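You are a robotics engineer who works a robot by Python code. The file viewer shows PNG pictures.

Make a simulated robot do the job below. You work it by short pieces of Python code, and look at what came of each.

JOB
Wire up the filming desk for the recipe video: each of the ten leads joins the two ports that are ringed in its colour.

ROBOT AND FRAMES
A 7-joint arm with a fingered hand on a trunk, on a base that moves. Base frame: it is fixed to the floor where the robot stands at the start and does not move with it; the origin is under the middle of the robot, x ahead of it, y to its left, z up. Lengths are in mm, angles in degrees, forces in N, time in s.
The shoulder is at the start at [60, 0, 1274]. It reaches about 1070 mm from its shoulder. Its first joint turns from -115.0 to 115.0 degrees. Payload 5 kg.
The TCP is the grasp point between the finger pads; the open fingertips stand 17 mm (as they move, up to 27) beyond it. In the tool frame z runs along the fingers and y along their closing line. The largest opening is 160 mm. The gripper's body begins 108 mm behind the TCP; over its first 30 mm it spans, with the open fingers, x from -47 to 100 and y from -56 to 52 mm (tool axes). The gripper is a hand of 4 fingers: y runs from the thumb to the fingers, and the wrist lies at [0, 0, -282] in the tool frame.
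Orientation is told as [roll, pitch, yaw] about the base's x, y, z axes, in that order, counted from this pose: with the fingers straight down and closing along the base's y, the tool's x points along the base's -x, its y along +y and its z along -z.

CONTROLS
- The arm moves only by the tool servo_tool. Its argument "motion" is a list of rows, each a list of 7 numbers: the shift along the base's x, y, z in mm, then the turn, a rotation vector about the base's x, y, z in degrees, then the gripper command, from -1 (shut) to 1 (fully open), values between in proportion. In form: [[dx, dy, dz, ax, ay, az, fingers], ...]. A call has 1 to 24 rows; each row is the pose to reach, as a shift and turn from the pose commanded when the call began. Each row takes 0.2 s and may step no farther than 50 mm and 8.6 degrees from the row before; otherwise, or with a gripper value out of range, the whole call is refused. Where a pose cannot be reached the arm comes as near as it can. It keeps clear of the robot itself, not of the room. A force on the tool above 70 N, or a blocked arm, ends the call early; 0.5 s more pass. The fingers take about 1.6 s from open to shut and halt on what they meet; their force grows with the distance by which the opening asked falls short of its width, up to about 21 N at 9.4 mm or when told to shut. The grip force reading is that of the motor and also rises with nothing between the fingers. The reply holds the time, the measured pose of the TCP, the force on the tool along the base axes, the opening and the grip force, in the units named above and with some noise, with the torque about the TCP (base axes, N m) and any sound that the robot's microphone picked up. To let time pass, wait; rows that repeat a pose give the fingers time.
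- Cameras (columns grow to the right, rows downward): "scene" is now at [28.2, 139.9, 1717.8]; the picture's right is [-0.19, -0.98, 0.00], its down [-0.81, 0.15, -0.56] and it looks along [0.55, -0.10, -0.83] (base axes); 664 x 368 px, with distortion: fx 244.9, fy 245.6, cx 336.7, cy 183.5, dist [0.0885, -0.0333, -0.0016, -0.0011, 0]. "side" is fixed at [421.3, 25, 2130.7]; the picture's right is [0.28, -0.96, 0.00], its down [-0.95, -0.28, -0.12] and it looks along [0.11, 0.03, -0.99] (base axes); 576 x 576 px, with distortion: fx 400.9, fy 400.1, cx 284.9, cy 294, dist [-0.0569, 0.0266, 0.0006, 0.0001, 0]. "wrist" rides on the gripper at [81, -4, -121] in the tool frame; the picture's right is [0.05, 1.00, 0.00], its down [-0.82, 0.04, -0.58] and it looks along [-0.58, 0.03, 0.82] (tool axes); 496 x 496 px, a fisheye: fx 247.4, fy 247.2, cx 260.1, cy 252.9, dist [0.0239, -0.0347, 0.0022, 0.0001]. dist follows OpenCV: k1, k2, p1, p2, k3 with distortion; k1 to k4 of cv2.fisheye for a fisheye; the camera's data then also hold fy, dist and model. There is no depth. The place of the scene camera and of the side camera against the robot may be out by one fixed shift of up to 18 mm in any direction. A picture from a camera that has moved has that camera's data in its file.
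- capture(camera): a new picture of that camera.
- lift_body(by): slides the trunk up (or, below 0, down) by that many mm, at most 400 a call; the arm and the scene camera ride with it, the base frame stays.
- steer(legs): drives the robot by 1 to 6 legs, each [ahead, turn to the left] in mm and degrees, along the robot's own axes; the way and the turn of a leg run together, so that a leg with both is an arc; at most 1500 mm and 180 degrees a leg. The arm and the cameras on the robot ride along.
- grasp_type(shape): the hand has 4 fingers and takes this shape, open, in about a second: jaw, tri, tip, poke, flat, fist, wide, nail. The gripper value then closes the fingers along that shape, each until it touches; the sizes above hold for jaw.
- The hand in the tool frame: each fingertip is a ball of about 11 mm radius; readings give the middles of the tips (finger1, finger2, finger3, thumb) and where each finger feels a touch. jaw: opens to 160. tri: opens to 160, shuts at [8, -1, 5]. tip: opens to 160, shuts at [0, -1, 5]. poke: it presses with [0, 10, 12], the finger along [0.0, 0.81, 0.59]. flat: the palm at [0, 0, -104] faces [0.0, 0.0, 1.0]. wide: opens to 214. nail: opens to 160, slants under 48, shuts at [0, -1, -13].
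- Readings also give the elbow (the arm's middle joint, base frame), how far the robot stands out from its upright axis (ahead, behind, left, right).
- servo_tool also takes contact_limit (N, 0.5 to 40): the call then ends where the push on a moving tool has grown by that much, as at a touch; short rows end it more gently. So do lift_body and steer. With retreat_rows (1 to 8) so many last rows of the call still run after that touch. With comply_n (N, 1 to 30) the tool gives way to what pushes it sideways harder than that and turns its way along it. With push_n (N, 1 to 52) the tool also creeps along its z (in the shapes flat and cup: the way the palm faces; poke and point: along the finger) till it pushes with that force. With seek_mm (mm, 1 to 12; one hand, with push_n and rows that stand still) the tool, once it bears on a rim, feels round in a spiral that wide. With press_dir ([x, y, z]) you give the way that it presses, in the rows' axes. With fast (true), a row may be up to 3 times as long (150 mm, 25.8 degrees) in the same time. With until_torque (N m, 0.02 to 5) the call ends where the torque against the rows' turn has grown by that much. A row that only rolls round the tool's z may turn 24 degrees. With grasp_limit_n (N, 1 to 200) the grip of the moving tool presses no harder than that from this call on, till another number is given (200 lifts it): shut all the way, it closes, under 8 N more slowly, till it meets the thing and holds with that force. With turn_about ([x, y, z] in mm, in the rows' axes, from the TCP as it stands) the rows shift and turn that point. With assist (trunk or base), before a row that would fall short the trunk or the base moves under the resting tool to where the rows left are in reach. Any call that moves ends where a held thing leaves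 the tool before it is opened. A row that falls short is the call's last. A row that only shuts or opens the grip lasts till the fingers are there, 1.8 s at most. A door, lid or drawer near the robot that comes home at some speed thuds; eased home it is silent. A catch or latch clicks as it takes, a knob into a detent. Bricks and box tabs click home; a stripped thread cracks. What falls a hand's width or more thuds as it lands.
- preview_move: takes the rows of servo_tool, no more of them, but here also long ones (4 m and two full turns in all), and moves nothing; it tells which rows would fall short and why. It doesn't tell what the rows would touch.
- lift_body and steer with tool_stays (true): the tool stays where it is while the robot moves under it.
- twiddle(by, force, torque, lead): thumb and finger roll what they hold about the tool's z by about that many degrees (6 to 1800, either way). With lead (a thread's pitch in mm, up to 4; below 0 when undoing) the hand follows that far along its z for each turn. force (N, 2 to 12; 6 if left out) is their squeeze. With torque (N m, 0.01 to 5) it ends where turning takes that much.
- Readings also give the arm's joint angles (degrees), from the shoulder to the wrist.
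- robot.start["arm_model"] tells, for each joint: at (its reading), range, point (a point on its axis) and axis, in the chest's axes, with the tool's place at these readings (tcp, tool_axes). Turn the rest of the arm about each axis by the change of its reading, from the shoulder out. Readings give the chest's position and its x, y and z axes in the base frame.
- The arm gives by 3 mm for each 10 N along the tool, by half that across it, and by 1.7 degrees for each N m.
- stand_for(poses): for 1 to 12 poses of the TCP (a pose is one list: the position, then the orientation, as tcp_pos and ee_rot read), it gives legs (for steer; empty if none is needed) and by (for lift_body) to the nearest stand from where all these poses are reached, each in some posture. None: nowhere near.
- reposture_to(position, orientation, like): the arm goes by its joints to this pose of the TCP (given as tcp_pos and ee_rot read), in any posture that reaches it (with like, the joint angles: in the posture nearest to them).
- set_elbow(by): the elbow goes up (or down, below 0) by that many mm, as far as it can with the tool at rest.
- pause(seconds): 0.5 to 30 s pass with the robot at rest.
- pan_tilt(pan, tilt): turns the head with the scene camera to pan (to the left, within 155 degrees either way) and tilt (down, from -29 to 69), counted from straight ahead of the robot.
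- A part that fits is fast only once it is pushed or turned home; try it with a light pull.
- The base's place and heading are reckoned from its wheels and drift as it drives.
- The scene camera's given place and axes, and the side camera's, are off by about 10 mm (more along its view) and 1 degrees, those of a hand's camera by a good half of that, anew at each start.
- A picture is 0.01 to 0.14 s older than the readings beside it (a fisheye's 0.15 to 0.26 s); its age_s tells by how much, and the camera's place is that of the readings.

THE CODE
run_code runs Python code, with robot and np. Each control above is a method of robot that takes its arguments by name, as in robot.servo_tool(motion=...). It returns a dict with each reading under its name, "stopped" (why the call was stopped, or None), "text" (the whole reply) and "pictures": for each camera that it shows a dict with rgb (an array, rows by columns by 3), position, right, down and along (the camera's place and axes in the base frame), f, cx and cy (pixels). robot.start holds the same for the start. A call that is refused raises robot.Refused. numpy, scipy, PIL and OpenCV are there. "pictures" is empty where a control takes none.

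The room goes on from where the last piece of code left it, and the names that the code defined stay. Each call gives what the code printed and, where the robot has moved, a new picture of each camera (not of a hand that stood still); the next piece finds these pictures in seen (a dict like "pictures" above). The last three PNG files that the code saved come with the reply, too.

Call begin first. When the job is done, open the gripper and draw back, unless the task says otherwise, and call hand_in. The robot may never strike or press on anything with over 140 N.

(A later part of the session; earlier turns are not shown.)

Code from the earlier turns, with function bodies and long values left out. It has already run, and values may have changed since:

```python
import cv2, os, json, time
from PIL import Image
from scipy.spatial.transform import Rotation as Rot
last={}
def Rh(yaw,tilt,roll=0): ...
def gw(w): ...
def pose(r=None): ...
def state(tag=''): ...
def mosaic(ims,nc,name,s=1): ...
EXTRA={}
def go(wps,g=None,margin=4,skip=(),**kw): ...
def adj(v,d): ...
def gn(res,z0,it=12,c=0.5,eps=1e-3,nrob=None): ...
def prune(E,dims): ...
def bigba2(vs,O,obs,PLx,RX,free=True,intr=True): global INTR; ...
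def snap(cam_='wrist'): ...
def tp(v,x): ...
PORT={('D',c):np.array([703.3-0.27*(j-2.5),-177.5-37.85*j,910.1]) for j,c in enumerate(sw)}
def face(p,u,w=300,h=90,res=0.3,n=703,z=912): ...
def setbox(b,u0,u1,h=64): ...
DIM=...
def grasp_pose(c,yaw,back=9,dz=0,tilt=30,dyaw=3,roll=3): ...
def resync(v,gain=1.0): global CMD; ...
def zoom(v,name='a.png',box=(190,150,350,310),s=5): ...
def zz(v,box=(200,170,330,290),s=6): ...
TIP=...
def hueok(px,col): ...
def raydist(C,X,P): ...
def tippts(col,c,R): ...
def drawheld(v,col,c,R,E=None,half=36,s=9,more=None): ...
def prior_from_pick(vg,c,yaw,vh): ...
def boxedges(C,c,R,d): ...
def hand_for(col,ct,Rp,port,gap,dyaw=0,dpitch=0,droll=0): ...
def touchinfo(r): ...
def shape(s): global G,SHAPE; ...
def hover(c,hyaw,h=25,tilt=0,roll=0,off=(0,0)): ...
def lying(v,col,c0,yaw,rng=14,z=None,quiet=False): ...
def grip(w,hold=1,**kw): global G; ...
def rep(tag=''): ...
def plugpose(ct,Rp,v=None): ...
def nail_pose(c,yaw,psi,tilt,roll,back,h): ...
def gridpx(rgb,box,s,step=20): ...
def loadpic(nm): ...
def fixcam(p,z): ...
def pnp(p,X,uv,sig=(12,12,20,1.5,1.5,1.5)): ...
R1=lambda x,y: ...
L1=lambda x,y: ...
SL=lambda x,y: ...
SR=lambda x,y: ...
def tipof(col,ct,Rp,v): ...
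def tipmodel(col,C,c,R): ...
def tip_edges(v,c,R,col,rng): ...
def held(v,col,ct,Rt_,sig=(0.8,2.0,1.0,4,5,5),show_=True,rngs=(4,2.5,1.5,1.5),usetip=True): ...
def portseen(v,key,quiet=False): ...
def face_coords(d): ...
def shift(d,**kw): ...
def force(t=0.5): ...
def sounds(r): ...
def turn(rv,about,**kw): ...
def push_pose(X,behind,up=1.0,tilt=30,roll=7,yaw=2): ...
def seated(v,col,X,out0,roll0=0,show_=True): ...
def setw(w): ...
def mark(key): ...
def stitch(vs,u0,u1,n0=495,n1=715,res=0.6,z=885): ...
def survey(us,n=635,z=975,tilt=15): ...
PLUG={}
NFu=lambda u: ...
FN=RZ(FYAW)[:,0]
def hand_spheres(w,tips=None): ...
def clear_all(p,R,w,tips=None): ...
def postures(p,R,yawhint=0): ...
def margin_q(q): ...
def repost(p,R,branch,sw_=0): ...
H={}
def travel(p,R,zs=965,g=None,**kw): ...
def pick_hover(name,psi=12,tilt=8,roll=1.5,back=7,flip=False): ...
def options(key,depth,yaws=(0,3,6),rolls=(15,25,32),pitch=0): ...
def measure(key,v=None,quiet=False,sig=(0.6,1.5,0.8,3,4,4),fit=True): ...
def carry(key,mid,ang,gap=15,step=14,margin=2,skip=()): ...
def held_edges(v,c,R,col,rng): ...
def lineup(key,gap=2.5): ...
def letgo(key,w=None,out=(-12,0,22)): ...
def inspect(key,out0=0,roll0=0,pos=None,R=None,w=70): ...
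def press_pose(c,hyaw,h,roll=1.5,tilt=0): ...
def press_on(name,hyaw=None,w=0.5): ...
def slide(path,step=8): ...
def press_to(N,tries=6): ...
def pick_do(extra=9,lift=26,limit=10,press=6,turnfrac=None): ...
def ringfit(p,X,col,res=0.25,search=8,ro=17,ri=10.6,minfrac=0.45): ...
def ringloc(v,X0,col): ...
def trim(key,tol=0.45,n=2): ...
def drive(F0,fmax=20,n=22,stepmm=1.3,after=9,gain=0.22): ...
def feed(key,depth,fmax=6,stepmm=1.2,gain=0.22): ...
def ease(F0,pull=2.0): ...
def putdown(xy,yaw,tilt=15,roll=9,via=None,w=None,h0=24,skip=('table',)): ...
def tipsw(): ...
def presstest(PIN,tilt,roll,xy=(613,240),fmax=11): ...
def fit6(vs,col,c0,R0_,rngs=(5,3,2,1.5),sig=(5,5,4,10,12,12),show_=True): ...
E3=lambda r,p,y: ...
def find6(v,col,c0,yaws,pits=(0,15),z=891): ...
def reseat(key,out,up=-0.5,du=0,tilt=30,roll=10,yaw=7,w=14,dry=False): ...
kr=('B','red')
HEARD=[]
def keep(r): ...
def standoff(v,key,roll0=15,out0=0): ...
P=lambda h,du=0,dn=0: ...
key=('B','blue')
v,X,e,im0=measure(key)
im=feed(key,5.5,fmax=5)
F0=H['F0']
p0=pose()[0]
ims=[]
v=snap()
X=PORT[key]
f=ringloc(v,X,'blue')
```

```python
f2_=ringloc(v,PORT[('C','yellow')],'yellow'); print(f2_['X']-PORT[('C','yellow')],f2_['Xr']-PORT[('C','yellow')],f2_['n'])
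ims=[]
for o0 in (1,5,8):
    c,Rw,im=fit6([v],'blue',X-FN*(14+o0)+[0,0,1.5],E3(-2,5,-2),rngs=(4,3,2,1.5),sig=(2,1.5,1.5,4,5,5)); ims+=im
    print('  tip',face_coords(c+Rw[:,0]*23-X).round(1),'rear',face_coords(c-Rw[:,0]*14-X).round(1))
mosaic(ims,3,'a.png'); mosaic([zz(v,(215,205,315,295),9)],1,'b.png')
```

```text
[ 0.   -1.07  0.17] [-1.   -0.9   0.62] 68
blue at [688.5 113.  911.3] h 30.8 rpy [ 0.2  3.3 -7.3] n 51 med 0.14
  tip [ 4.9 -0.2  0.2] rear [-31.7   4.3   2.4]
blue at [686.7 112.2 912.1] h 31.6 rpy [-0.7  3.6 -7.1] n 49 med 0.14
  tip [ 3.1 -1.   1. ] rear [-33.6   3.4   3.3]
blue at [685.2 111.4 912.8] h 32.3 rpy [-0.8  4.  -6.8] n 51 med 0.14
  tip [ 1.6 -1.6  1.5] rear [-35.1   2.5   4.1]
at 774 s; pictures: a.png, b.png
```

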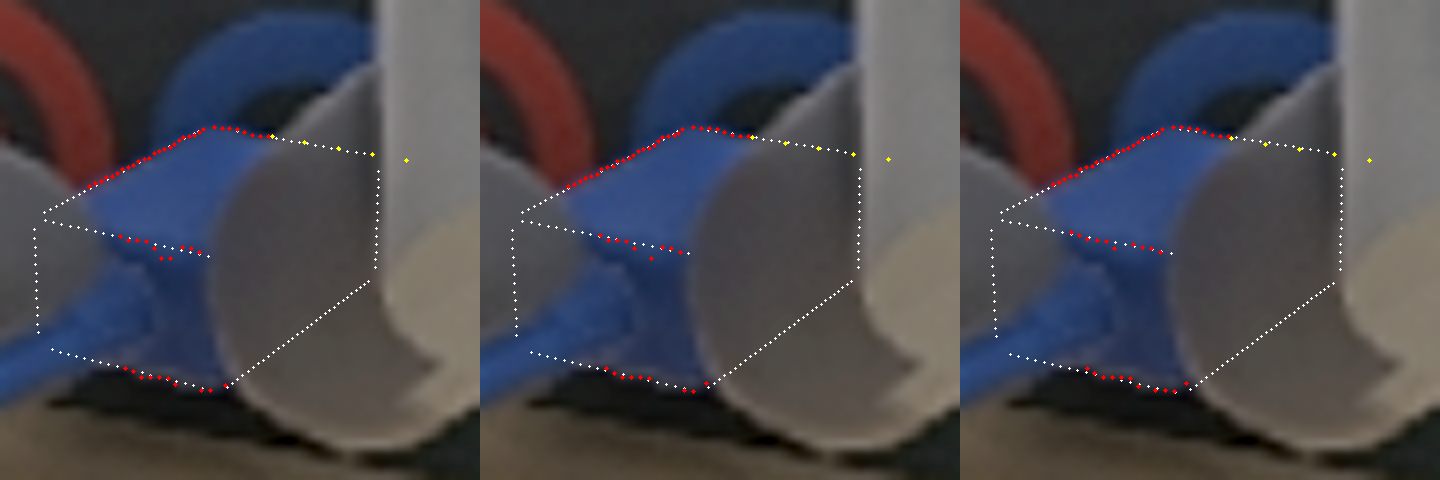

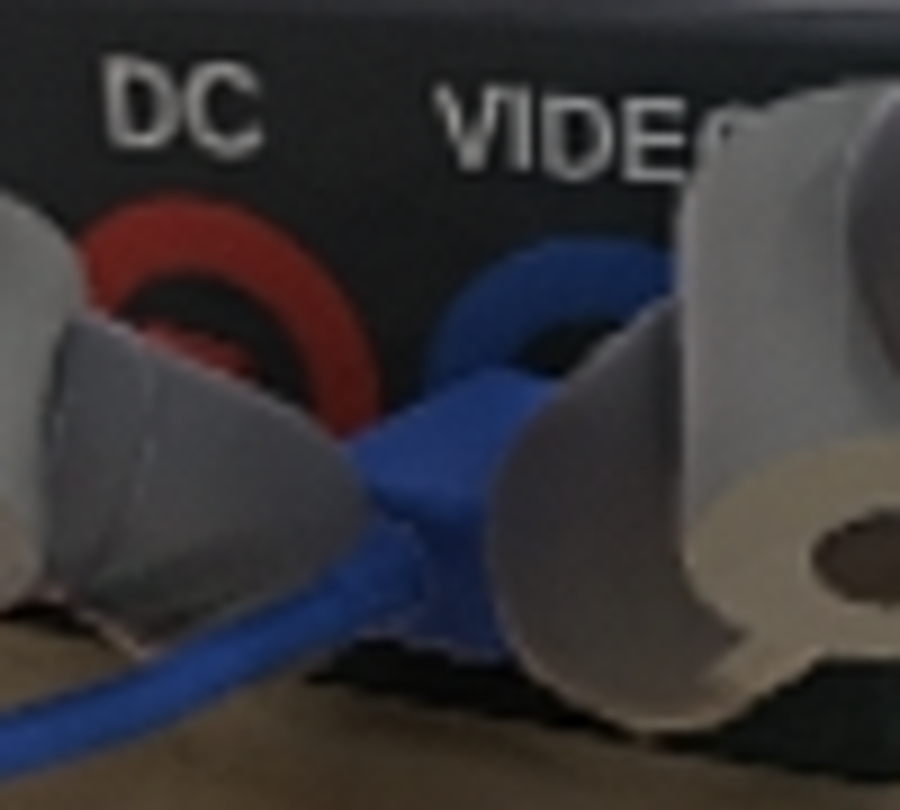

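```python
def look(v=None,o0=3,col=None,roll=0):
    global c,Rw
    v=v or snap(); col=col or key[1]; X=PORT[key]; L=DIM[col][0]/2; T=TIP[col][0]
    c,Rw,im=fit6([v],col,c,Rw,rngs=(4,3,2,1.5),sig=(2,1.5,1.5,4,5,5),show_=False)
    # slide along the line of sight so that the tip lies on the socket's axis
    d=(c-v['position'])/np.linalg.norm(c-v['position']); e=face_coords(c+Rw[:,0]*(L+T)-X); df=face_coords(d); s=-(e[1]*df[1]+e[2]*df[2])/(df[1]**2+df[2]**2+0.02); c=c+s*d
    print('  tip',face_coords(c+Rw[:,0]*(L+T)-X).round(1),'rear',face_coords(c-Rw[:,0]*L-X).round(1),'rpy',Rot.from_matrix(Rw).as_euler('xyz',degrees=True).round(1)); return im[0]
c,Rw,im=fit6([v],'blue',X-FN*15+[0,0,1.5],E3(-2,5,-2),rngs=(4,3,2,1.5),sig=(2,1.5,1.5,4,5,5),show_=False)
ims=[]
for k in range(4):
    shift([0,-1.1,-0.6]); F=force()-F0; print(F.round(1),last['grip_width']); ims.append(look())
mosaic(ims,4,'a.png',0.9)
```

```text
[-8.9  2.2  0.9] 9.4
  tip [ 7.7 -0.5 -0.3] rear [-28.7   5.7   1.3] rpy [ -2.1   2.6 -10.1]
[-9.2  2.5  0.7] 9.3
  tip [ 6.8 -0.4 -0.4] rear [-29.6   6.    0.2] rpy [ -2.6   0.8 -10.3]
[-8.9  3.6  0.7] 8.9
  tip [ 7.5 -0.5 -0.5] rear [-28.9   6.2  -0.7] rpy [ -3.7  -0.3 -10.9]
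[-9.6  3.3  1.2] 8.7
  tip [ 7.8 -0.6 -0.6] rear [-28.9   4.4  -1.4] rpy [-4.3 -1.3 -8.2]
at 780 s; pictures: scene, wrist, side, a.png
```

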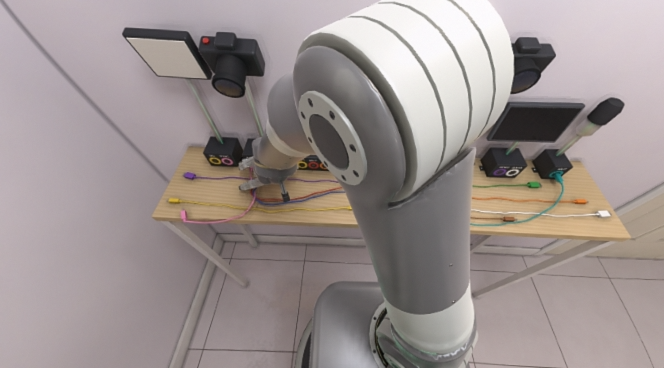

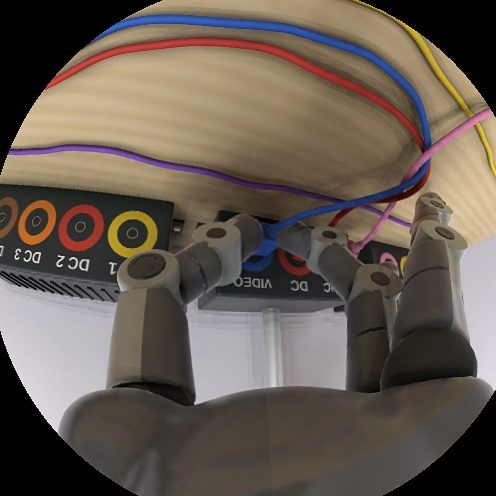

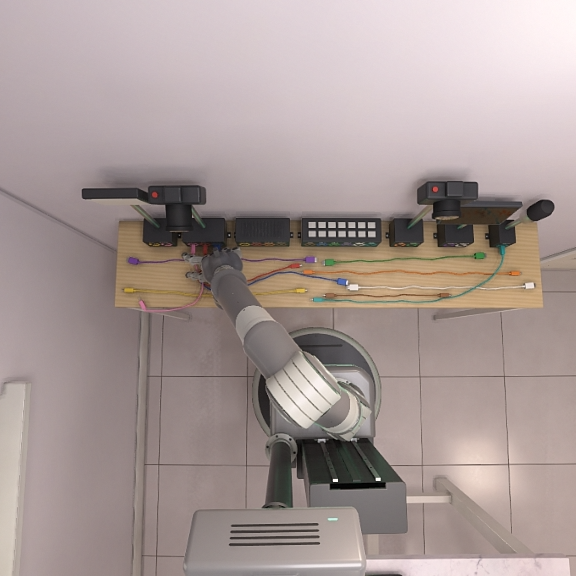

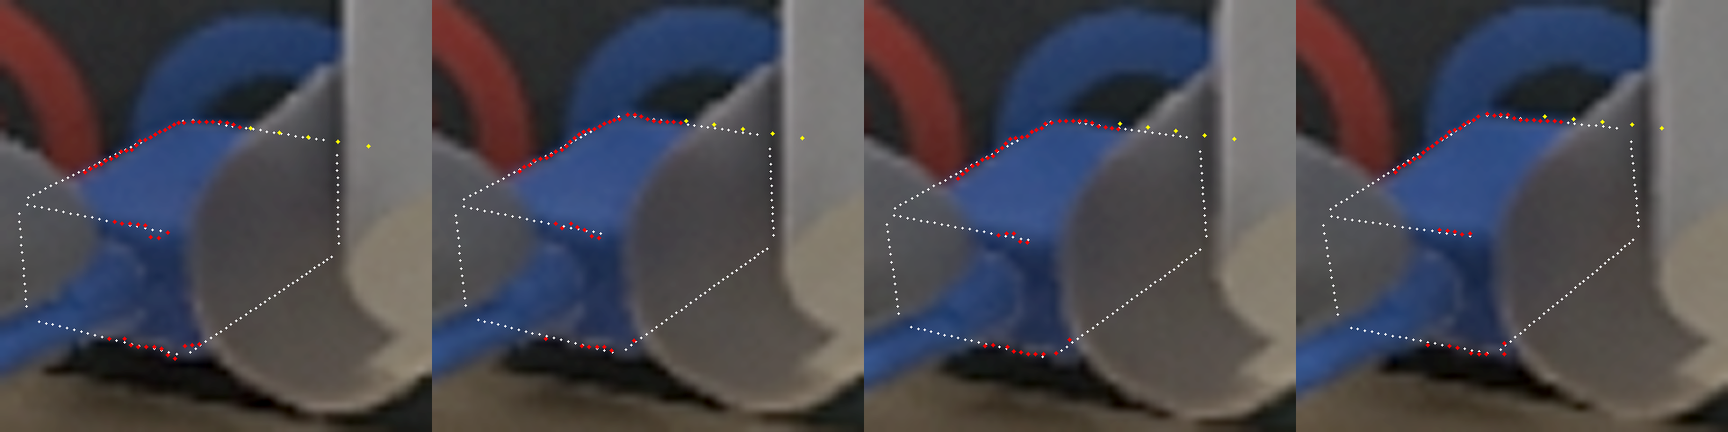

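```python
print(last['text']); print([k for k in last.keys()])
r=keep(robot.pause(seconds=1.0)); print(r['text'])
```

```text
clock: 780.3
tcp_pos: [619.3, 288.7, 914.8]
ee_rot: [4.0, -33.7, 35.5]
wrist_force: [-10.5, 1.9, 0.5]
mean force: [-9.94, 1.04, 0.83]
moment: [0.02, 0.04, 0.12]
grip_width: 8.7
finger_force: 5.9
shape: tip
fingertips: [[30.3, 107.4, -0.8], [0.4, 15.7, 5.9], [-29.4, 94.8, 4.2], [-0.2, -12.4, 2.9]]
touch: [-, [-2.7, 12.8, 8.2], -, [-3.2, -6.2, 4.2]]
joint angles: [-50.7, 16.8, -9.8, 127.4, -64.7, 8.3, -9.1]
elbow: [350.6, -30.6, 1443.1]
trunk travel left (down, up): [-693.0, 297.0]
robot x, y, heading: [231.3, -187.5, 17.0]
stands out: [535.0, 302.0, 456.0, 345.0]
chest position: [230.1, -185.1, 1085.8]
chest axes: [[0.957, 0.2902, 0.0007], [-0.2902, 0.957, -0.0005], [-0.0008, 0.0002, 1.0]]
head pan, tilt: [0.0, 55.1]
['stopped', 'text', 'clock', 'tcp_pos', 'ee_rot', 'wrist_force', 'mean force', 'moment', 'grip_width', 'finger_force', 'shape', 'fingertips', 'touch', 'joint angles', 'elbow', 'trunk travel left (down, up)', 'robot x, y, heading', 'stands out', 'chest position', 'chest axes', 'head pan, tilt', 'pictures']
clock: 781.3
tcp_pos: [619.4, 288.6, 914.8]
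ee_rot: [4.0, -33.7, 35.5]
wrist_force: [-8.7, 0.8, 0.1]
mean force: [-9.72, 1.23, 0.44]
moment: [0.06, 0.07, 0.16]
grip_width: 8.7
finger_force: 6.0
shape: tip
fingertips: [[30.3, 107.4, -0.8], [0.4, 15.7, 5.9], [-29.4, 94.8, 4.2], [-0.2, -12.4, 2.9]]
touch: [-, [-2.9, 13.6, 8.1], -, [-3.1, -5.8, 5.0]]
joint angles: [-50.7, 16.8, -9.8, 127.4, -64.7, 8.3, -9.1]
elbow: [350.6, -30.6, 1443.1]
trunk travel left (down, up): [-693.0, 297.0]
robot x, y, heading: [231.3, -187.5, 17.0]
stands out: [535.0, 302.0, 456.0, 345.0]
chest position: [230.1, -185.1, 1085.8]
chest axes: [[0.957, 0.2902, 0.0007], [-0.2902, 0.957, -0.0005], [-0.0008, 0.0002, 1.0]]
head pan, tilt: [0.0, 55.1]
at 781 s; pictures: scene, wrist, side
```

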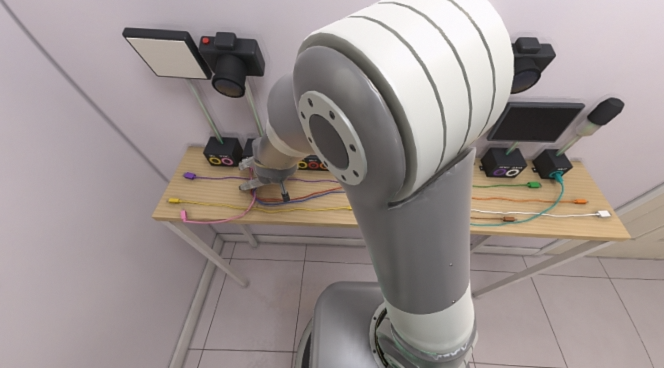

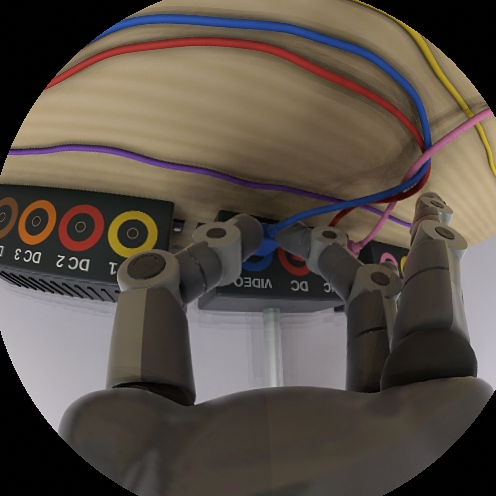

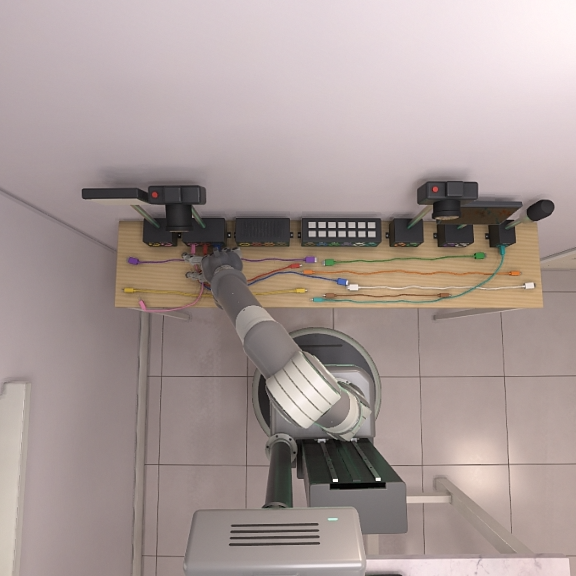

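```python
shift([-3.5,0.8,0.5],step=2); print((force()-F0).round(1)); grip(17,hold=1); print((force()-F0).round(1),last['grip_width'])
shift([-6,0,3],step=2); shift([-8,0,20],step=6); v=snap(); resync(v,.8)
go([((640,108,945),Rh(6,20,8))]); setw(70); go([((650,106,942),Rh(6,20,8))]); force(); v=snap(); o=standoff(v,key,0,3)
mosaic([o[2]],1,'a.png')
```

```text
[-4.   2.3  0.7]
[ 0.2 -0.2  0.4] 17.8
('B', 'blue') ring [706.4 109.3 910.3] [705.7 109.2 910.7] 46  blue stands off 2.1 roll,pitch,yaw [-5.  -0.4 -6.2] dy,dz [-0.1  0.1] n 129
at 792 s; pictures: scene, wrist, side, a.png
```

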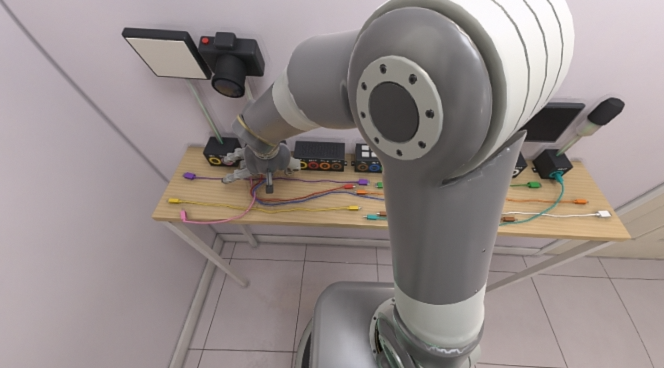

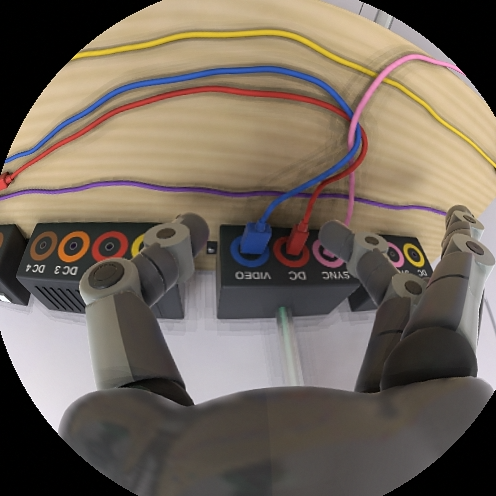

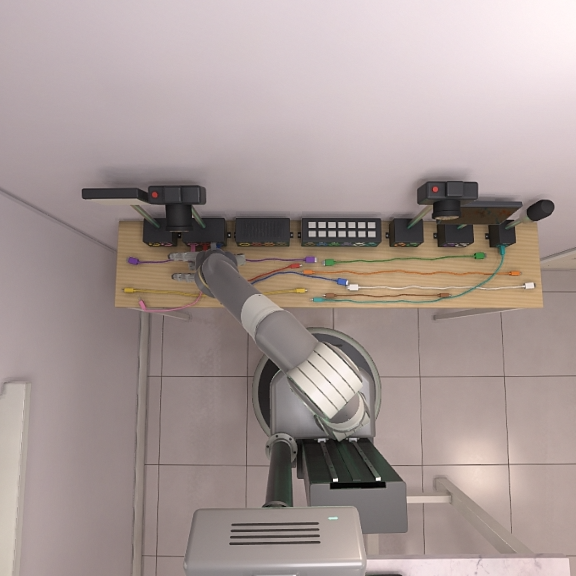

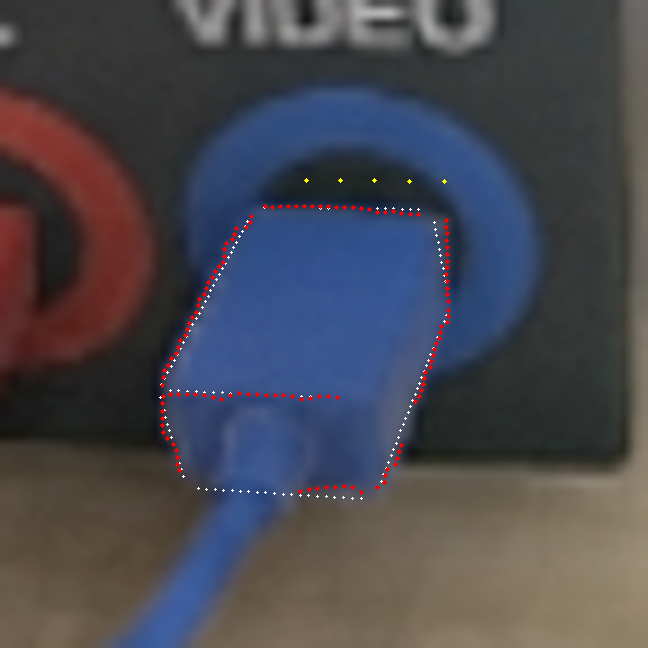

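```python
vs=reseat(key,2.1+2.5,up=-0.5,du=3.0,roll=9,yaw=2,w=14)
mosaic([zz(x,(200,195,330,300),5) for x in vs],2,'a.png')
```

```text
start {('f2', 'rBred'): 2.3, ('f2', 'pBred'): 5.2}
home  {('f2', 'rBred'): 2.2, ('f2', 'pBred'): 3.4, ('f3', 'B'): 8.4}
   th at [-5.0, -10.3, 7.8] rel [-5.6  9.2  3.2] world [673.9 103.7 908.8]
at neck p [664.8 112.4 914.7] rpy [  9.  -29.9   1.3] F [-0.9 -0.5  0.2] w 13.9 f 0.0 q [-49  18  -4 124 -56  18  -5]
at 797 s; pictures: scene, wrist, side, a.png
```

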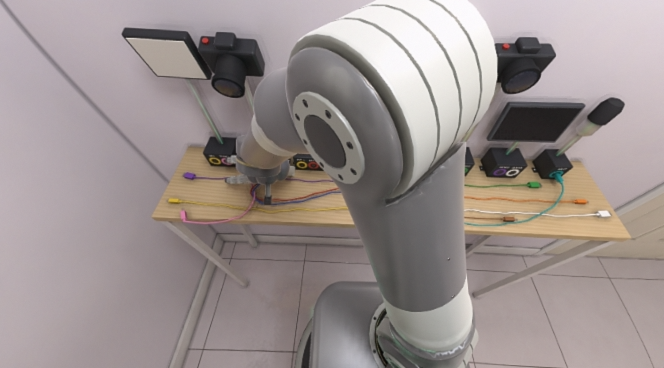

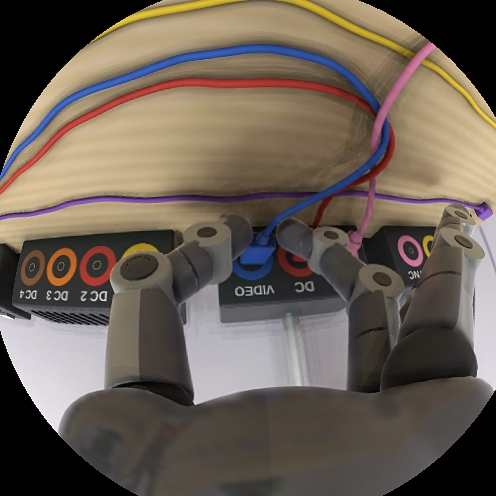

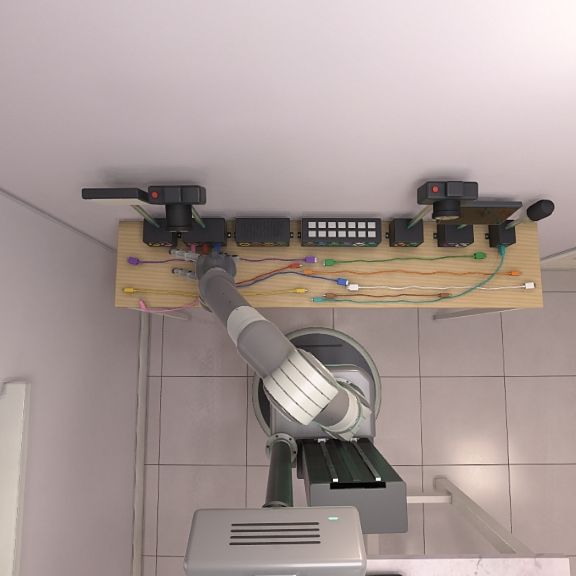

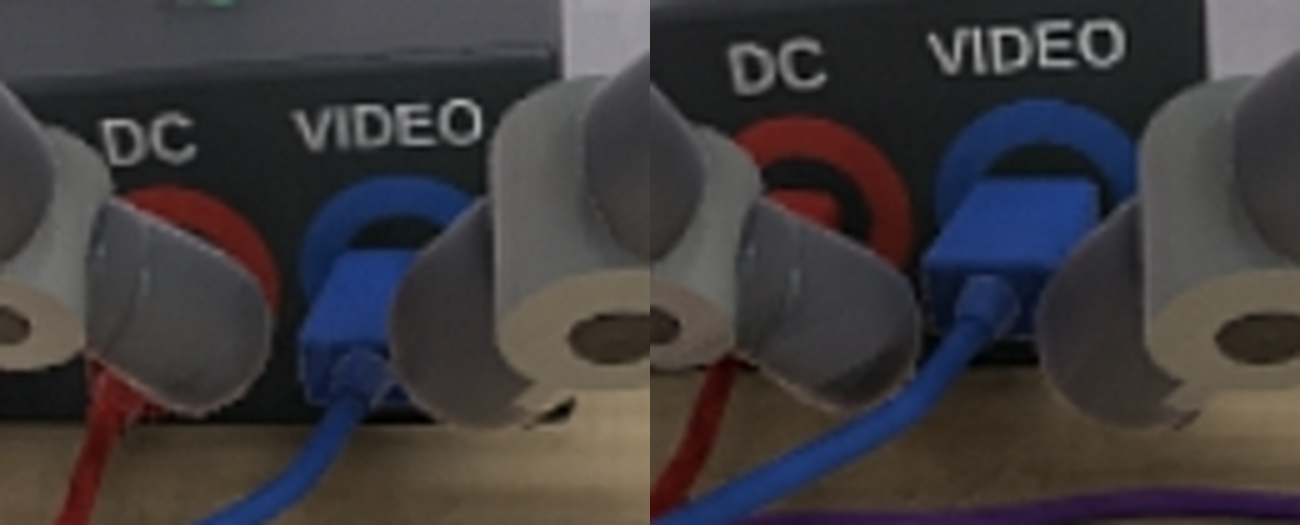

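```python
def home(F0,du=0,dz=0,fmax=22,gain=0.08,n=22,stepmm=1.3):
    "push along the axis; du,dz are spread over the first steps"
    p0=pose()[0]; log=[]; h0=len(HEARD); k0=None; F=force()-F0
    for k in range(n):
        lat=np.clip(gain*F[1:],-0.4,0.4)*(np.abs(F[1:])>2)+(np.array([du,dz])/3 if k<3 else 0)
        r=shift([stepmm,*lat]); F=force()-F0
        t=''.join(n_ for n_,x in zip('123T',last.get('touch') or [None]*4) if x is not None)
        log.append(f'{face_coords(pose()[0]-p0)[0]:.1f}:({F[0]:.1f},{F[1]:.1f},{F[2]:.1f}){"" if t=="2T" else t}{"*" if len(HEARD)>h0 and k0 is None else ""}')
        if len(HEARD)>h0 and k0 is None: k0=k
        if r['stopped'] or F[0]<-fmax or (k0 is not None and k>k0+1 and F[0]<-13) or np.hypot(F[1],F[2])>10 or last['finger_force']<1: break
    print(' '.join(log)); return k0 is not None
shift([-1.5,0,0]); F0=force(); grip(0,hold=2,grasp_limit_n=200); rep(); v1=snap()
ok=home(F0,du=-3); print(ok); v2=snap(); rep()
mosaic([zz(x,(200,195,330,300),5) for x in (v1,v2)],2,'a.png')
```

```text
p [664.4 113.3 914.1] rpy [  8.9 -29.7   1.1] F [-1.2 -0.9  0.3] w 5.4 f 20.7 q [-50  18  -5 124 -56  18  -4]
   tips [[30.1, 108.6, -2.0], [-0.1, 6.9, 4.1], [-29.8, 108.0, -1.8], [0.6, -17.3, 2.8]]
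   f2 at [-2.8, -1.1, 5.0] rel [-2.7 -8.   0.9] world [669.3 113.1 911. ]
   th at [-7.5, -12.5, 7.6] rel [-8.1  4.8  4.8] world [675.8 102.3 909.6]
   >> heard: snap
heard: snap
-0.1:(-4.3,-1.1,0.1) 0.3:(-6.4,-1.8,0.1) 1.0:(-6.8,-1.5,0.2) 2.3:(-8.9,-1.9,0.2)* 2.3:(-11.1,-1.9,0.1) 2.4:(-13.1,-1.1,0.0)
True
 p [666.7 109.9 912.5] rpy [  8.9 -29.5   1.1] F [-13.5  -2.2   0.1] w 5.8 f 21.2 q [-48  18  -4 124 -55  18  -6]
   tips [[29.9, 94.1, 4.3], [-0.1, 6.9, 4.1], [-30.2, 93.9, 4.0], [1.1, -15.9, 2.9]]
   f2 at [-1.5, 0.1, 5.4] rel [-1.4 -6.8  1.3] world [670.6 110.9 908.6]
   th at [-5.8, -11.8, 6.7] rel [-6.9  4.1  3.8] world [676.1  99.5 908. ]
at 806 s; pictures: scene, wrist, side, a.png
```

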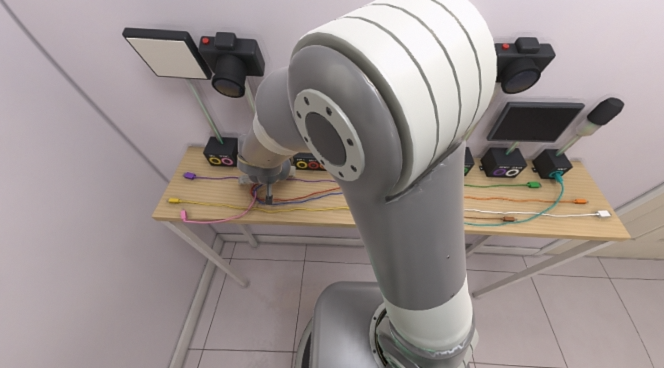

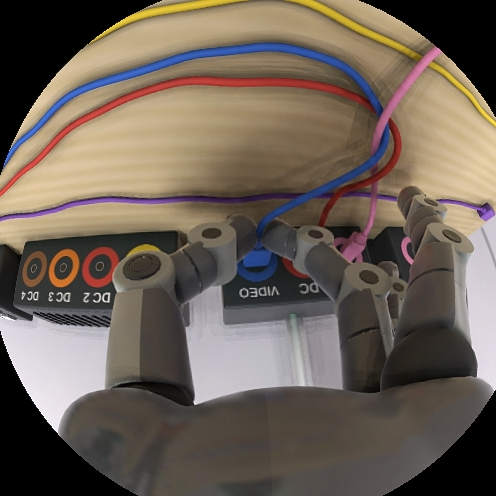

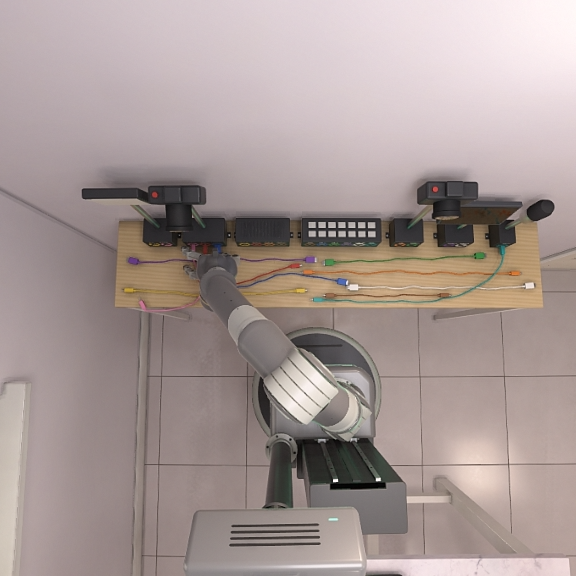

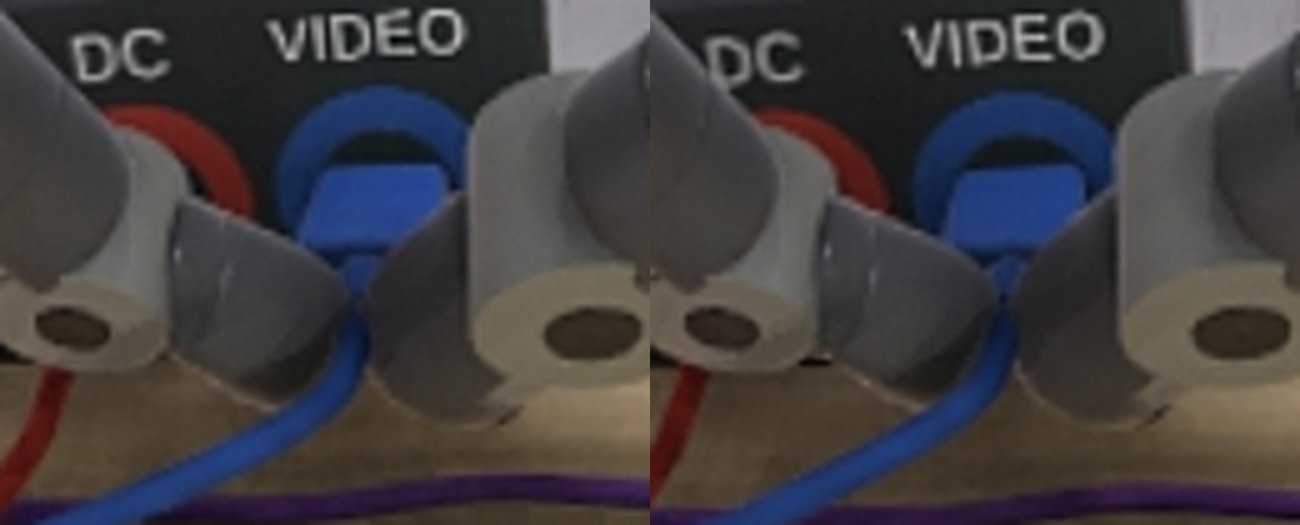

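```python
def unhand(F0,w=12,pull=2.5):
    ease(F0,pull=pull); grip(w,hold=1); shift([-5,0,6],step=3); shift([-8,0,24],step=8); v=snap(); resync(v,.8)
def check(keys,pos=None,R=None,rolls=None,name='a.png'):
    u=np.mean([PORT[k][1] for k in keys]); n=PORT[keys[0]][0]
    go([(np.array(pos if pos is not None else [n-50,u-2,962.]),Rh(0,20,3) if R is None else R)],g=gw(125),margin=1); setw(125); force(); v=snap(); resync(v,.7); ims=[]
    for i,k in enumerate(keys):
        o=standoff(v,k,(rolls[i] if rolls else ROLL.get(k,0)))
        if o: ims.append(o[2]); ROLL[k]=round(float(Rot.from_matrix(o[1][1]).as_euler('xyz',degrees=True)[0]))
    if ims: mosaic(ims,len(ims),name,min(0.8,2.6/len(ims)))
    return v
ROLL={('B','pink'):35,('B','red'):13}
unhand(F0); mark(key)
v=check([('B','pink'),('B','red'),('B','blue')])
```

```text
pull -0.1:-3.8 -0.3:-0.5 -0.3:-0.4 0.7:2.6
('B', 'pink') ring [706.9 185.4 909.8] [706.1 185.2 910.5] 57  pink stands off -0.2 roll,pitch,yaw [36.7 -1.1  0.4] dy,dz [-0.  0.] n 109
('B', 'red') ring [706.7 147.6 909.7] [706.2 147.5 910.1] 58  red stands off 1.6 roll,pitch,yaw [13.8 -2.6 -0.6] dy,dz [0.2 0. ] n 109
('B', 'blue') ring [706.4 109.8 909.6] [704.3 110.1 911.3] 45  blue stands off 0.9 roll,pitch,yaw [ 3.6  1.6 -0.7] dy,dz [-0.1  0. ] n 135
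at 817 s; pictures: scene, wrist, side, a.png
```

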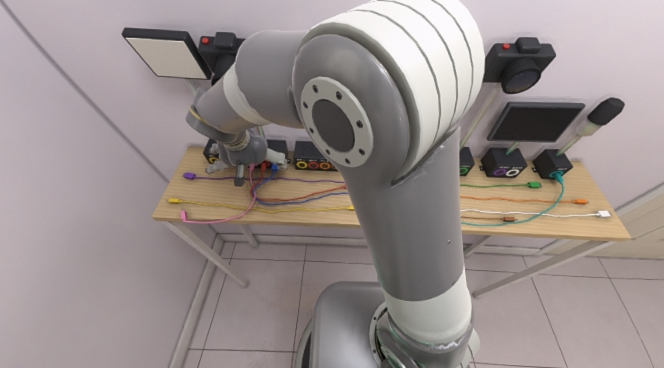

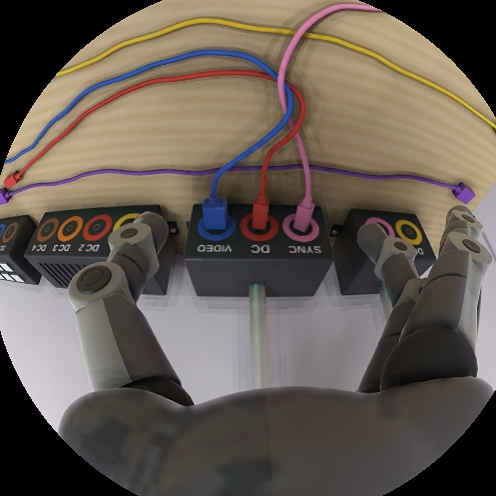

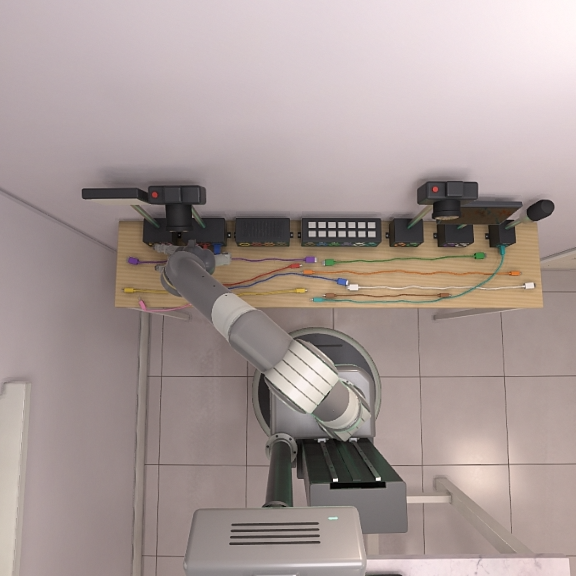

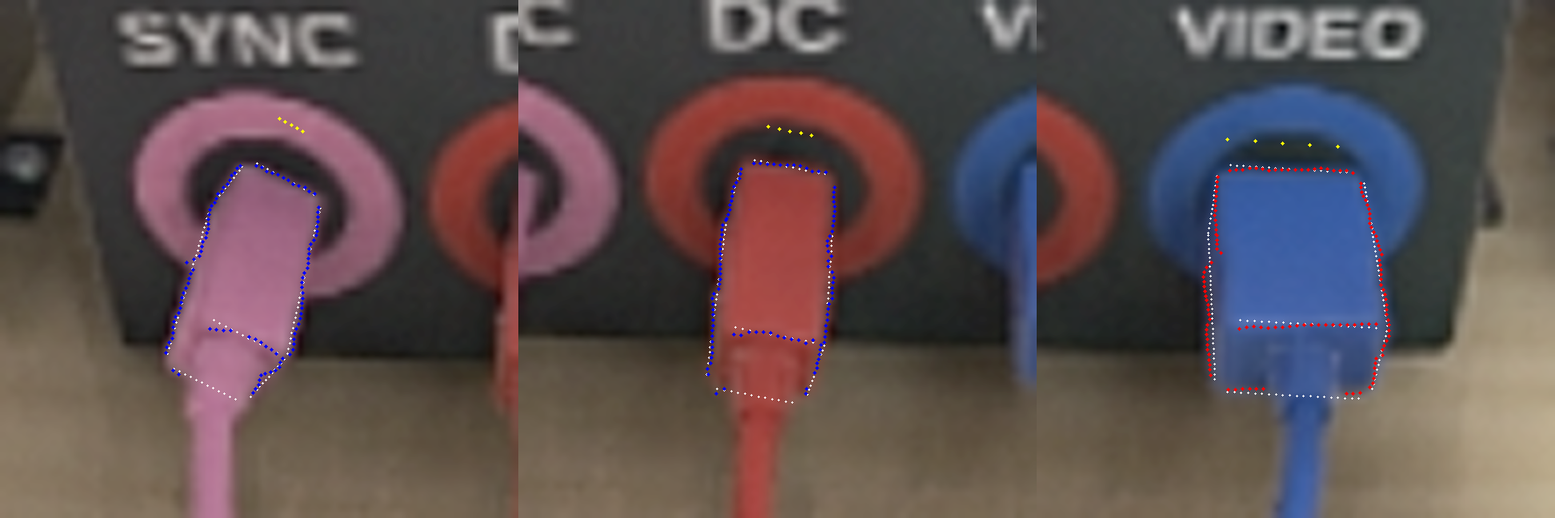

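```python
TSQ=np.array([[30,95,4.3],[0,11.5,4.7],[-30,95,4.3],[0.5,-14,3.]])
def neckbest(key,out,back=6,up=0,w=10,tilts=(25,30,35,40,45),rolls=(-3,0,3,6,9,12),yaws=(-3,0,3,6,9),n=4):
    sk=('p'+key[0]+key[1],'r'+key[0]+key[1]); sav={k:EXTRA.pop(k) for k in sk if k in EXTRA}; res=[]
    for t in tilts:
        for ro in rolls:
            for y in yaws:
                p,R=push_pose(PORT[key],28+out+back,up=up,yaw=y,roll=ro,tilt=t)
                a=clear_all(p,R,w,tips=np.array([[30,124,-15],[0,w/2+10.5,6.5],[-30,124,-15],[0,-w/2-12.2,4.]])); b=clear_all(p+FN*out,R,3,tips=TSQ)
                al=[(v_,k,'s') for k,v_ in a.items()]+[(v_,k,'h') for k,v_ in b.items()]; al.sort(); al=al or [(12,'','')]
                res.append((al[0][0],t,ro,y,al[:3]))
    EXTRA.update(sav); res.sort(key=lambda r:-r[0])
    for r in res[:n]: print(r)
    return res
res=neckbest(kr,1.6,n=8)
```

```text
(1.8, 45, 6, 0, [(1.8, ('th', 'pBblue'), 's'), (1.8, ('th', 'rBblue'), 's'), (2.3, ('f2', 'rBpink'), 's')])
(1.7, 45, 9, -3, [(1.7, ('th', 'rBblue'), 's'), (2.0, ('th', 'pBblue'), 's'), (2.6, ('f2', 'rBpink'), 's')])
(1.6, 40, 6, 0, [(1.6, ('th', 'pBblue'), 's'), (1.6, ('th', 'rBblue'), 's'), (2.2, ('f2', 'rBpink'), 's')])
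(1.6, 45, 3, 3, [(1.6, ('th', 'pBblue'), 's'), (1.9, ('th', 'rBblue'), 's'), (2.0, ('f1', 'table'), 'h')])
(1.5, 40, 9, -3, [(1.5, ('th', 'rBblue'), 's'), (1.9, ('th', 'pBblue'), 's'), (2.5, ('f2', 'rBpink'), 's')])
(1.4, 35, 6, 0, [(1.4, ('th', 'pBblue'), 's'), (1.5, ('th', 'rBblue'), 's'), (2.0, ('f2', 'rBpink'), 's')])
(1.4, 40, 3, 3, [(1.4, ('th', 'pBblue'), 's'), (1.9, ('th', 'rBblue'), 's'), (2.0, ('f2', 'rBpink'), 's')])
(1.3, 35, 9, -3, [(1.3, ('th', 'rBblue'), 's'), (1.7, ('th', 'pBblue'), 's'), (2.4, ('f2', 'rBpink'), 's')])
at 817 s; pictures: none, as the robot has not moved
```

```python
go([((625,150,985),Rh(0,18,0))])
vs=survey([330,230,130,30,-70,-170,-270],n=620,z=985,tilt=17); state()
Image.fromarray(stitch(vs,-10,450,n0=490,res=0.36)).save('a.png'); Image.fromarray(stitch(vs,-380,80,n0=490,res=0.36)).save('b.png')
```

```text
p [ 618.6 -269.8  985. ] rpy [ -0.1 -17.1   0.1] F [ 0.1 -0.2  0. ] w 129.1 f 0.1 q [ -16  -10  -20  138  -14   39 -101]
at 830 s; pictures: scene, wrist, side, a.png, b.png
```

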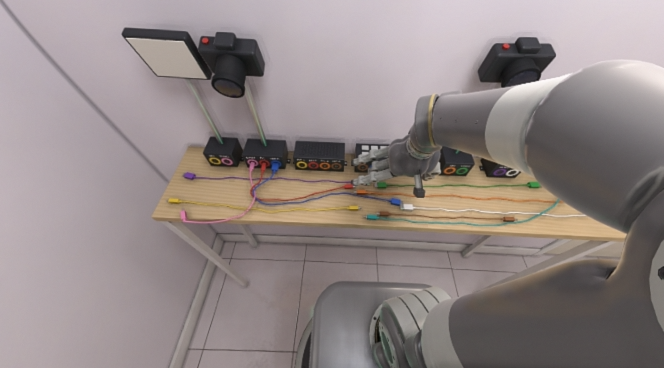

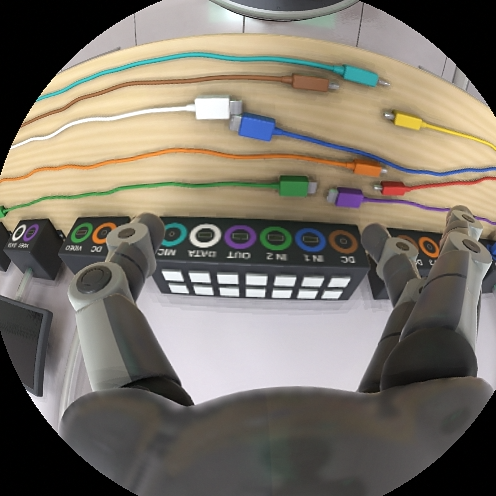

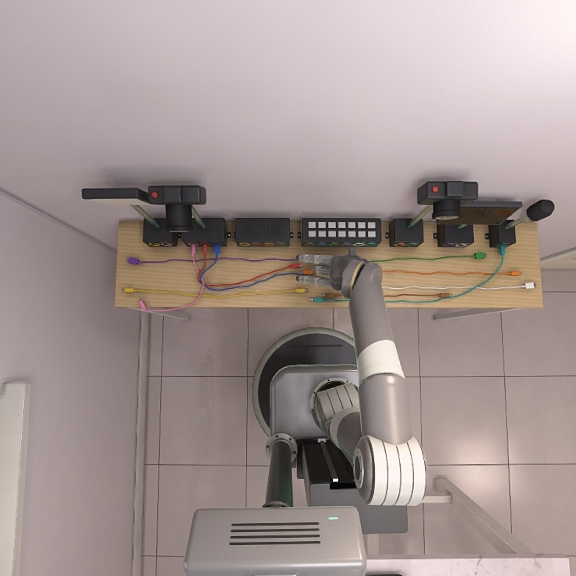

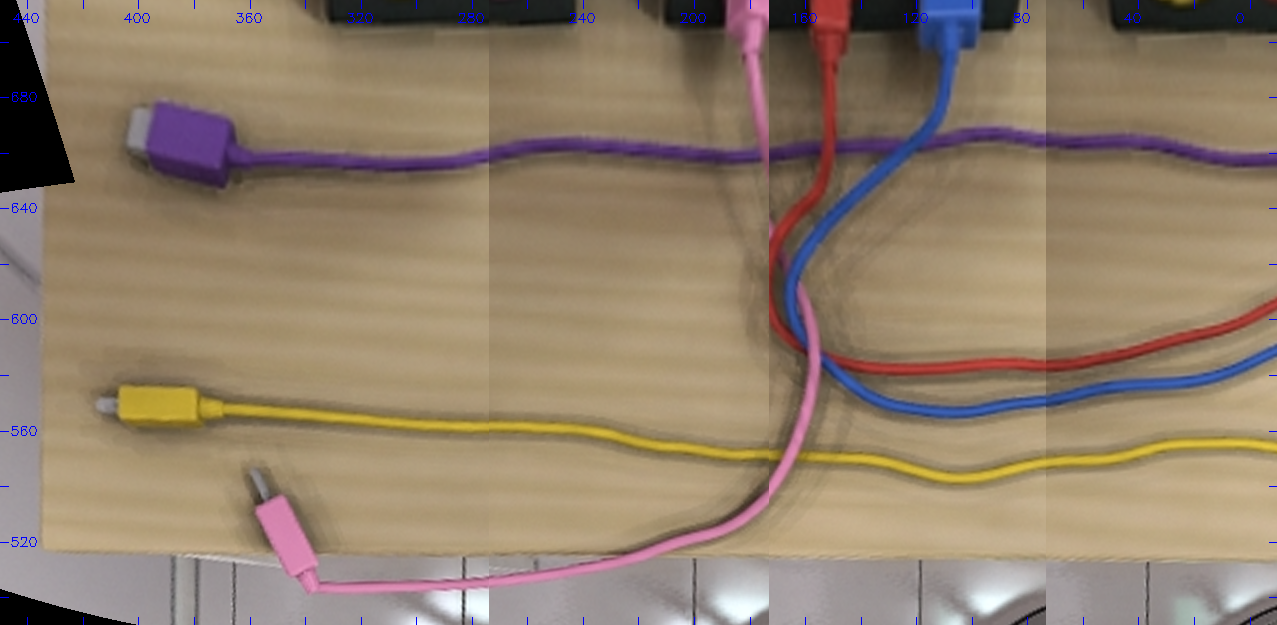

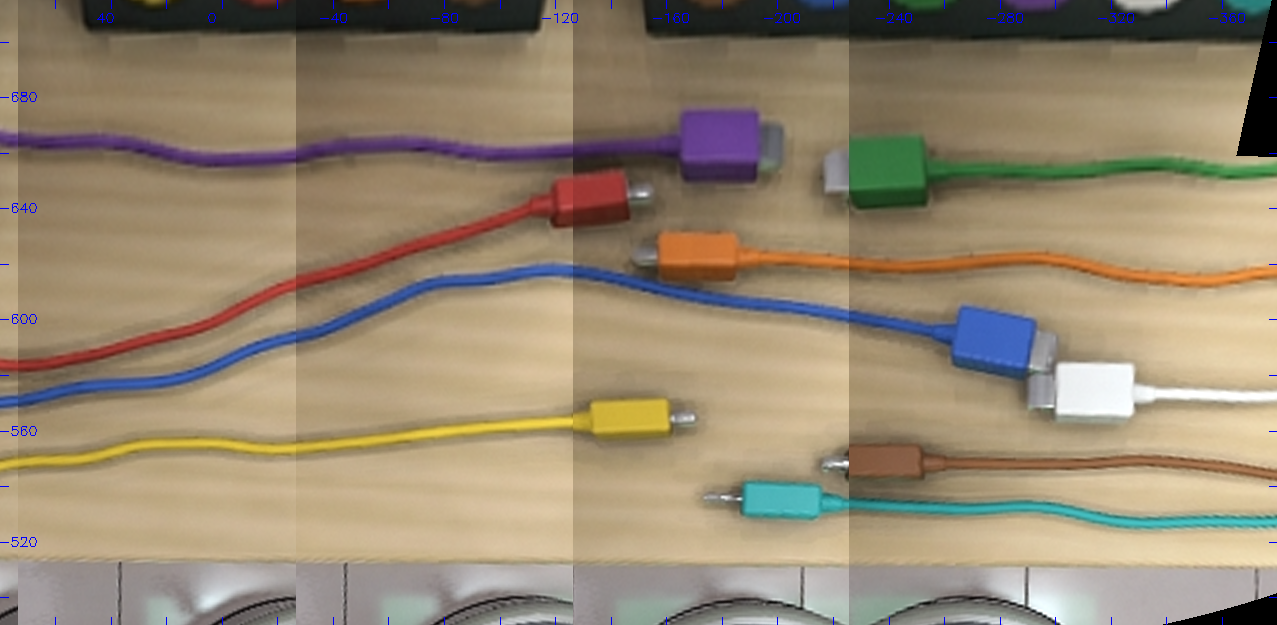

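```python
PLUG['pink L']=(np.array([522,346,886.1]),27.); PLUG['yellow L']=(np.array([568,393,886.3]),88.); PLUG['purple L']=(np.array([662,380,886.5]),80.)
PLUG['purple R']=(np.array([662,-180,886.5]),-90.); PLUG['red R']=(np.array([643,-133,886.3]),-83.); PLUG['blue R']=(np.array([592,-278,886.5]),-100.); PLUG['yellow R']=(np.array([564,-147,886.3]),-89.)
go([((590,0,985),Rh(0,12,0)),((540,330,975),Rh(25,10,0))]); state()
v,ov=pick_hover('pink L',psi=10,tilt=10,roll=1.5,back=4)
mosaic([ov,cv2.resize(zz(v,(190,150,340,300),3),(320,320))],2,'a.png',2)
```

```text
p [539.3 329.6 975. ] rpy [ -0.2 -10.   24.8] F [-0.2 -0.8 -0.1] w 129.1 f 0.1 q [-53  34  16  83 -37  68 -58]
pink lying at [519.5 345.4 886.1] yaw 28.3 cover 0.88 n 46 med 0.31
hover p [517.6 345.3 904.6] rpy [  1.6 -10.   37.1] F [-0.3  0.2 -0.5] w 46.2 f 9.7 q [-51  38  20  88 -36  56 -63]
at 837 s; pictures: scene, wrist, side, a.png
```

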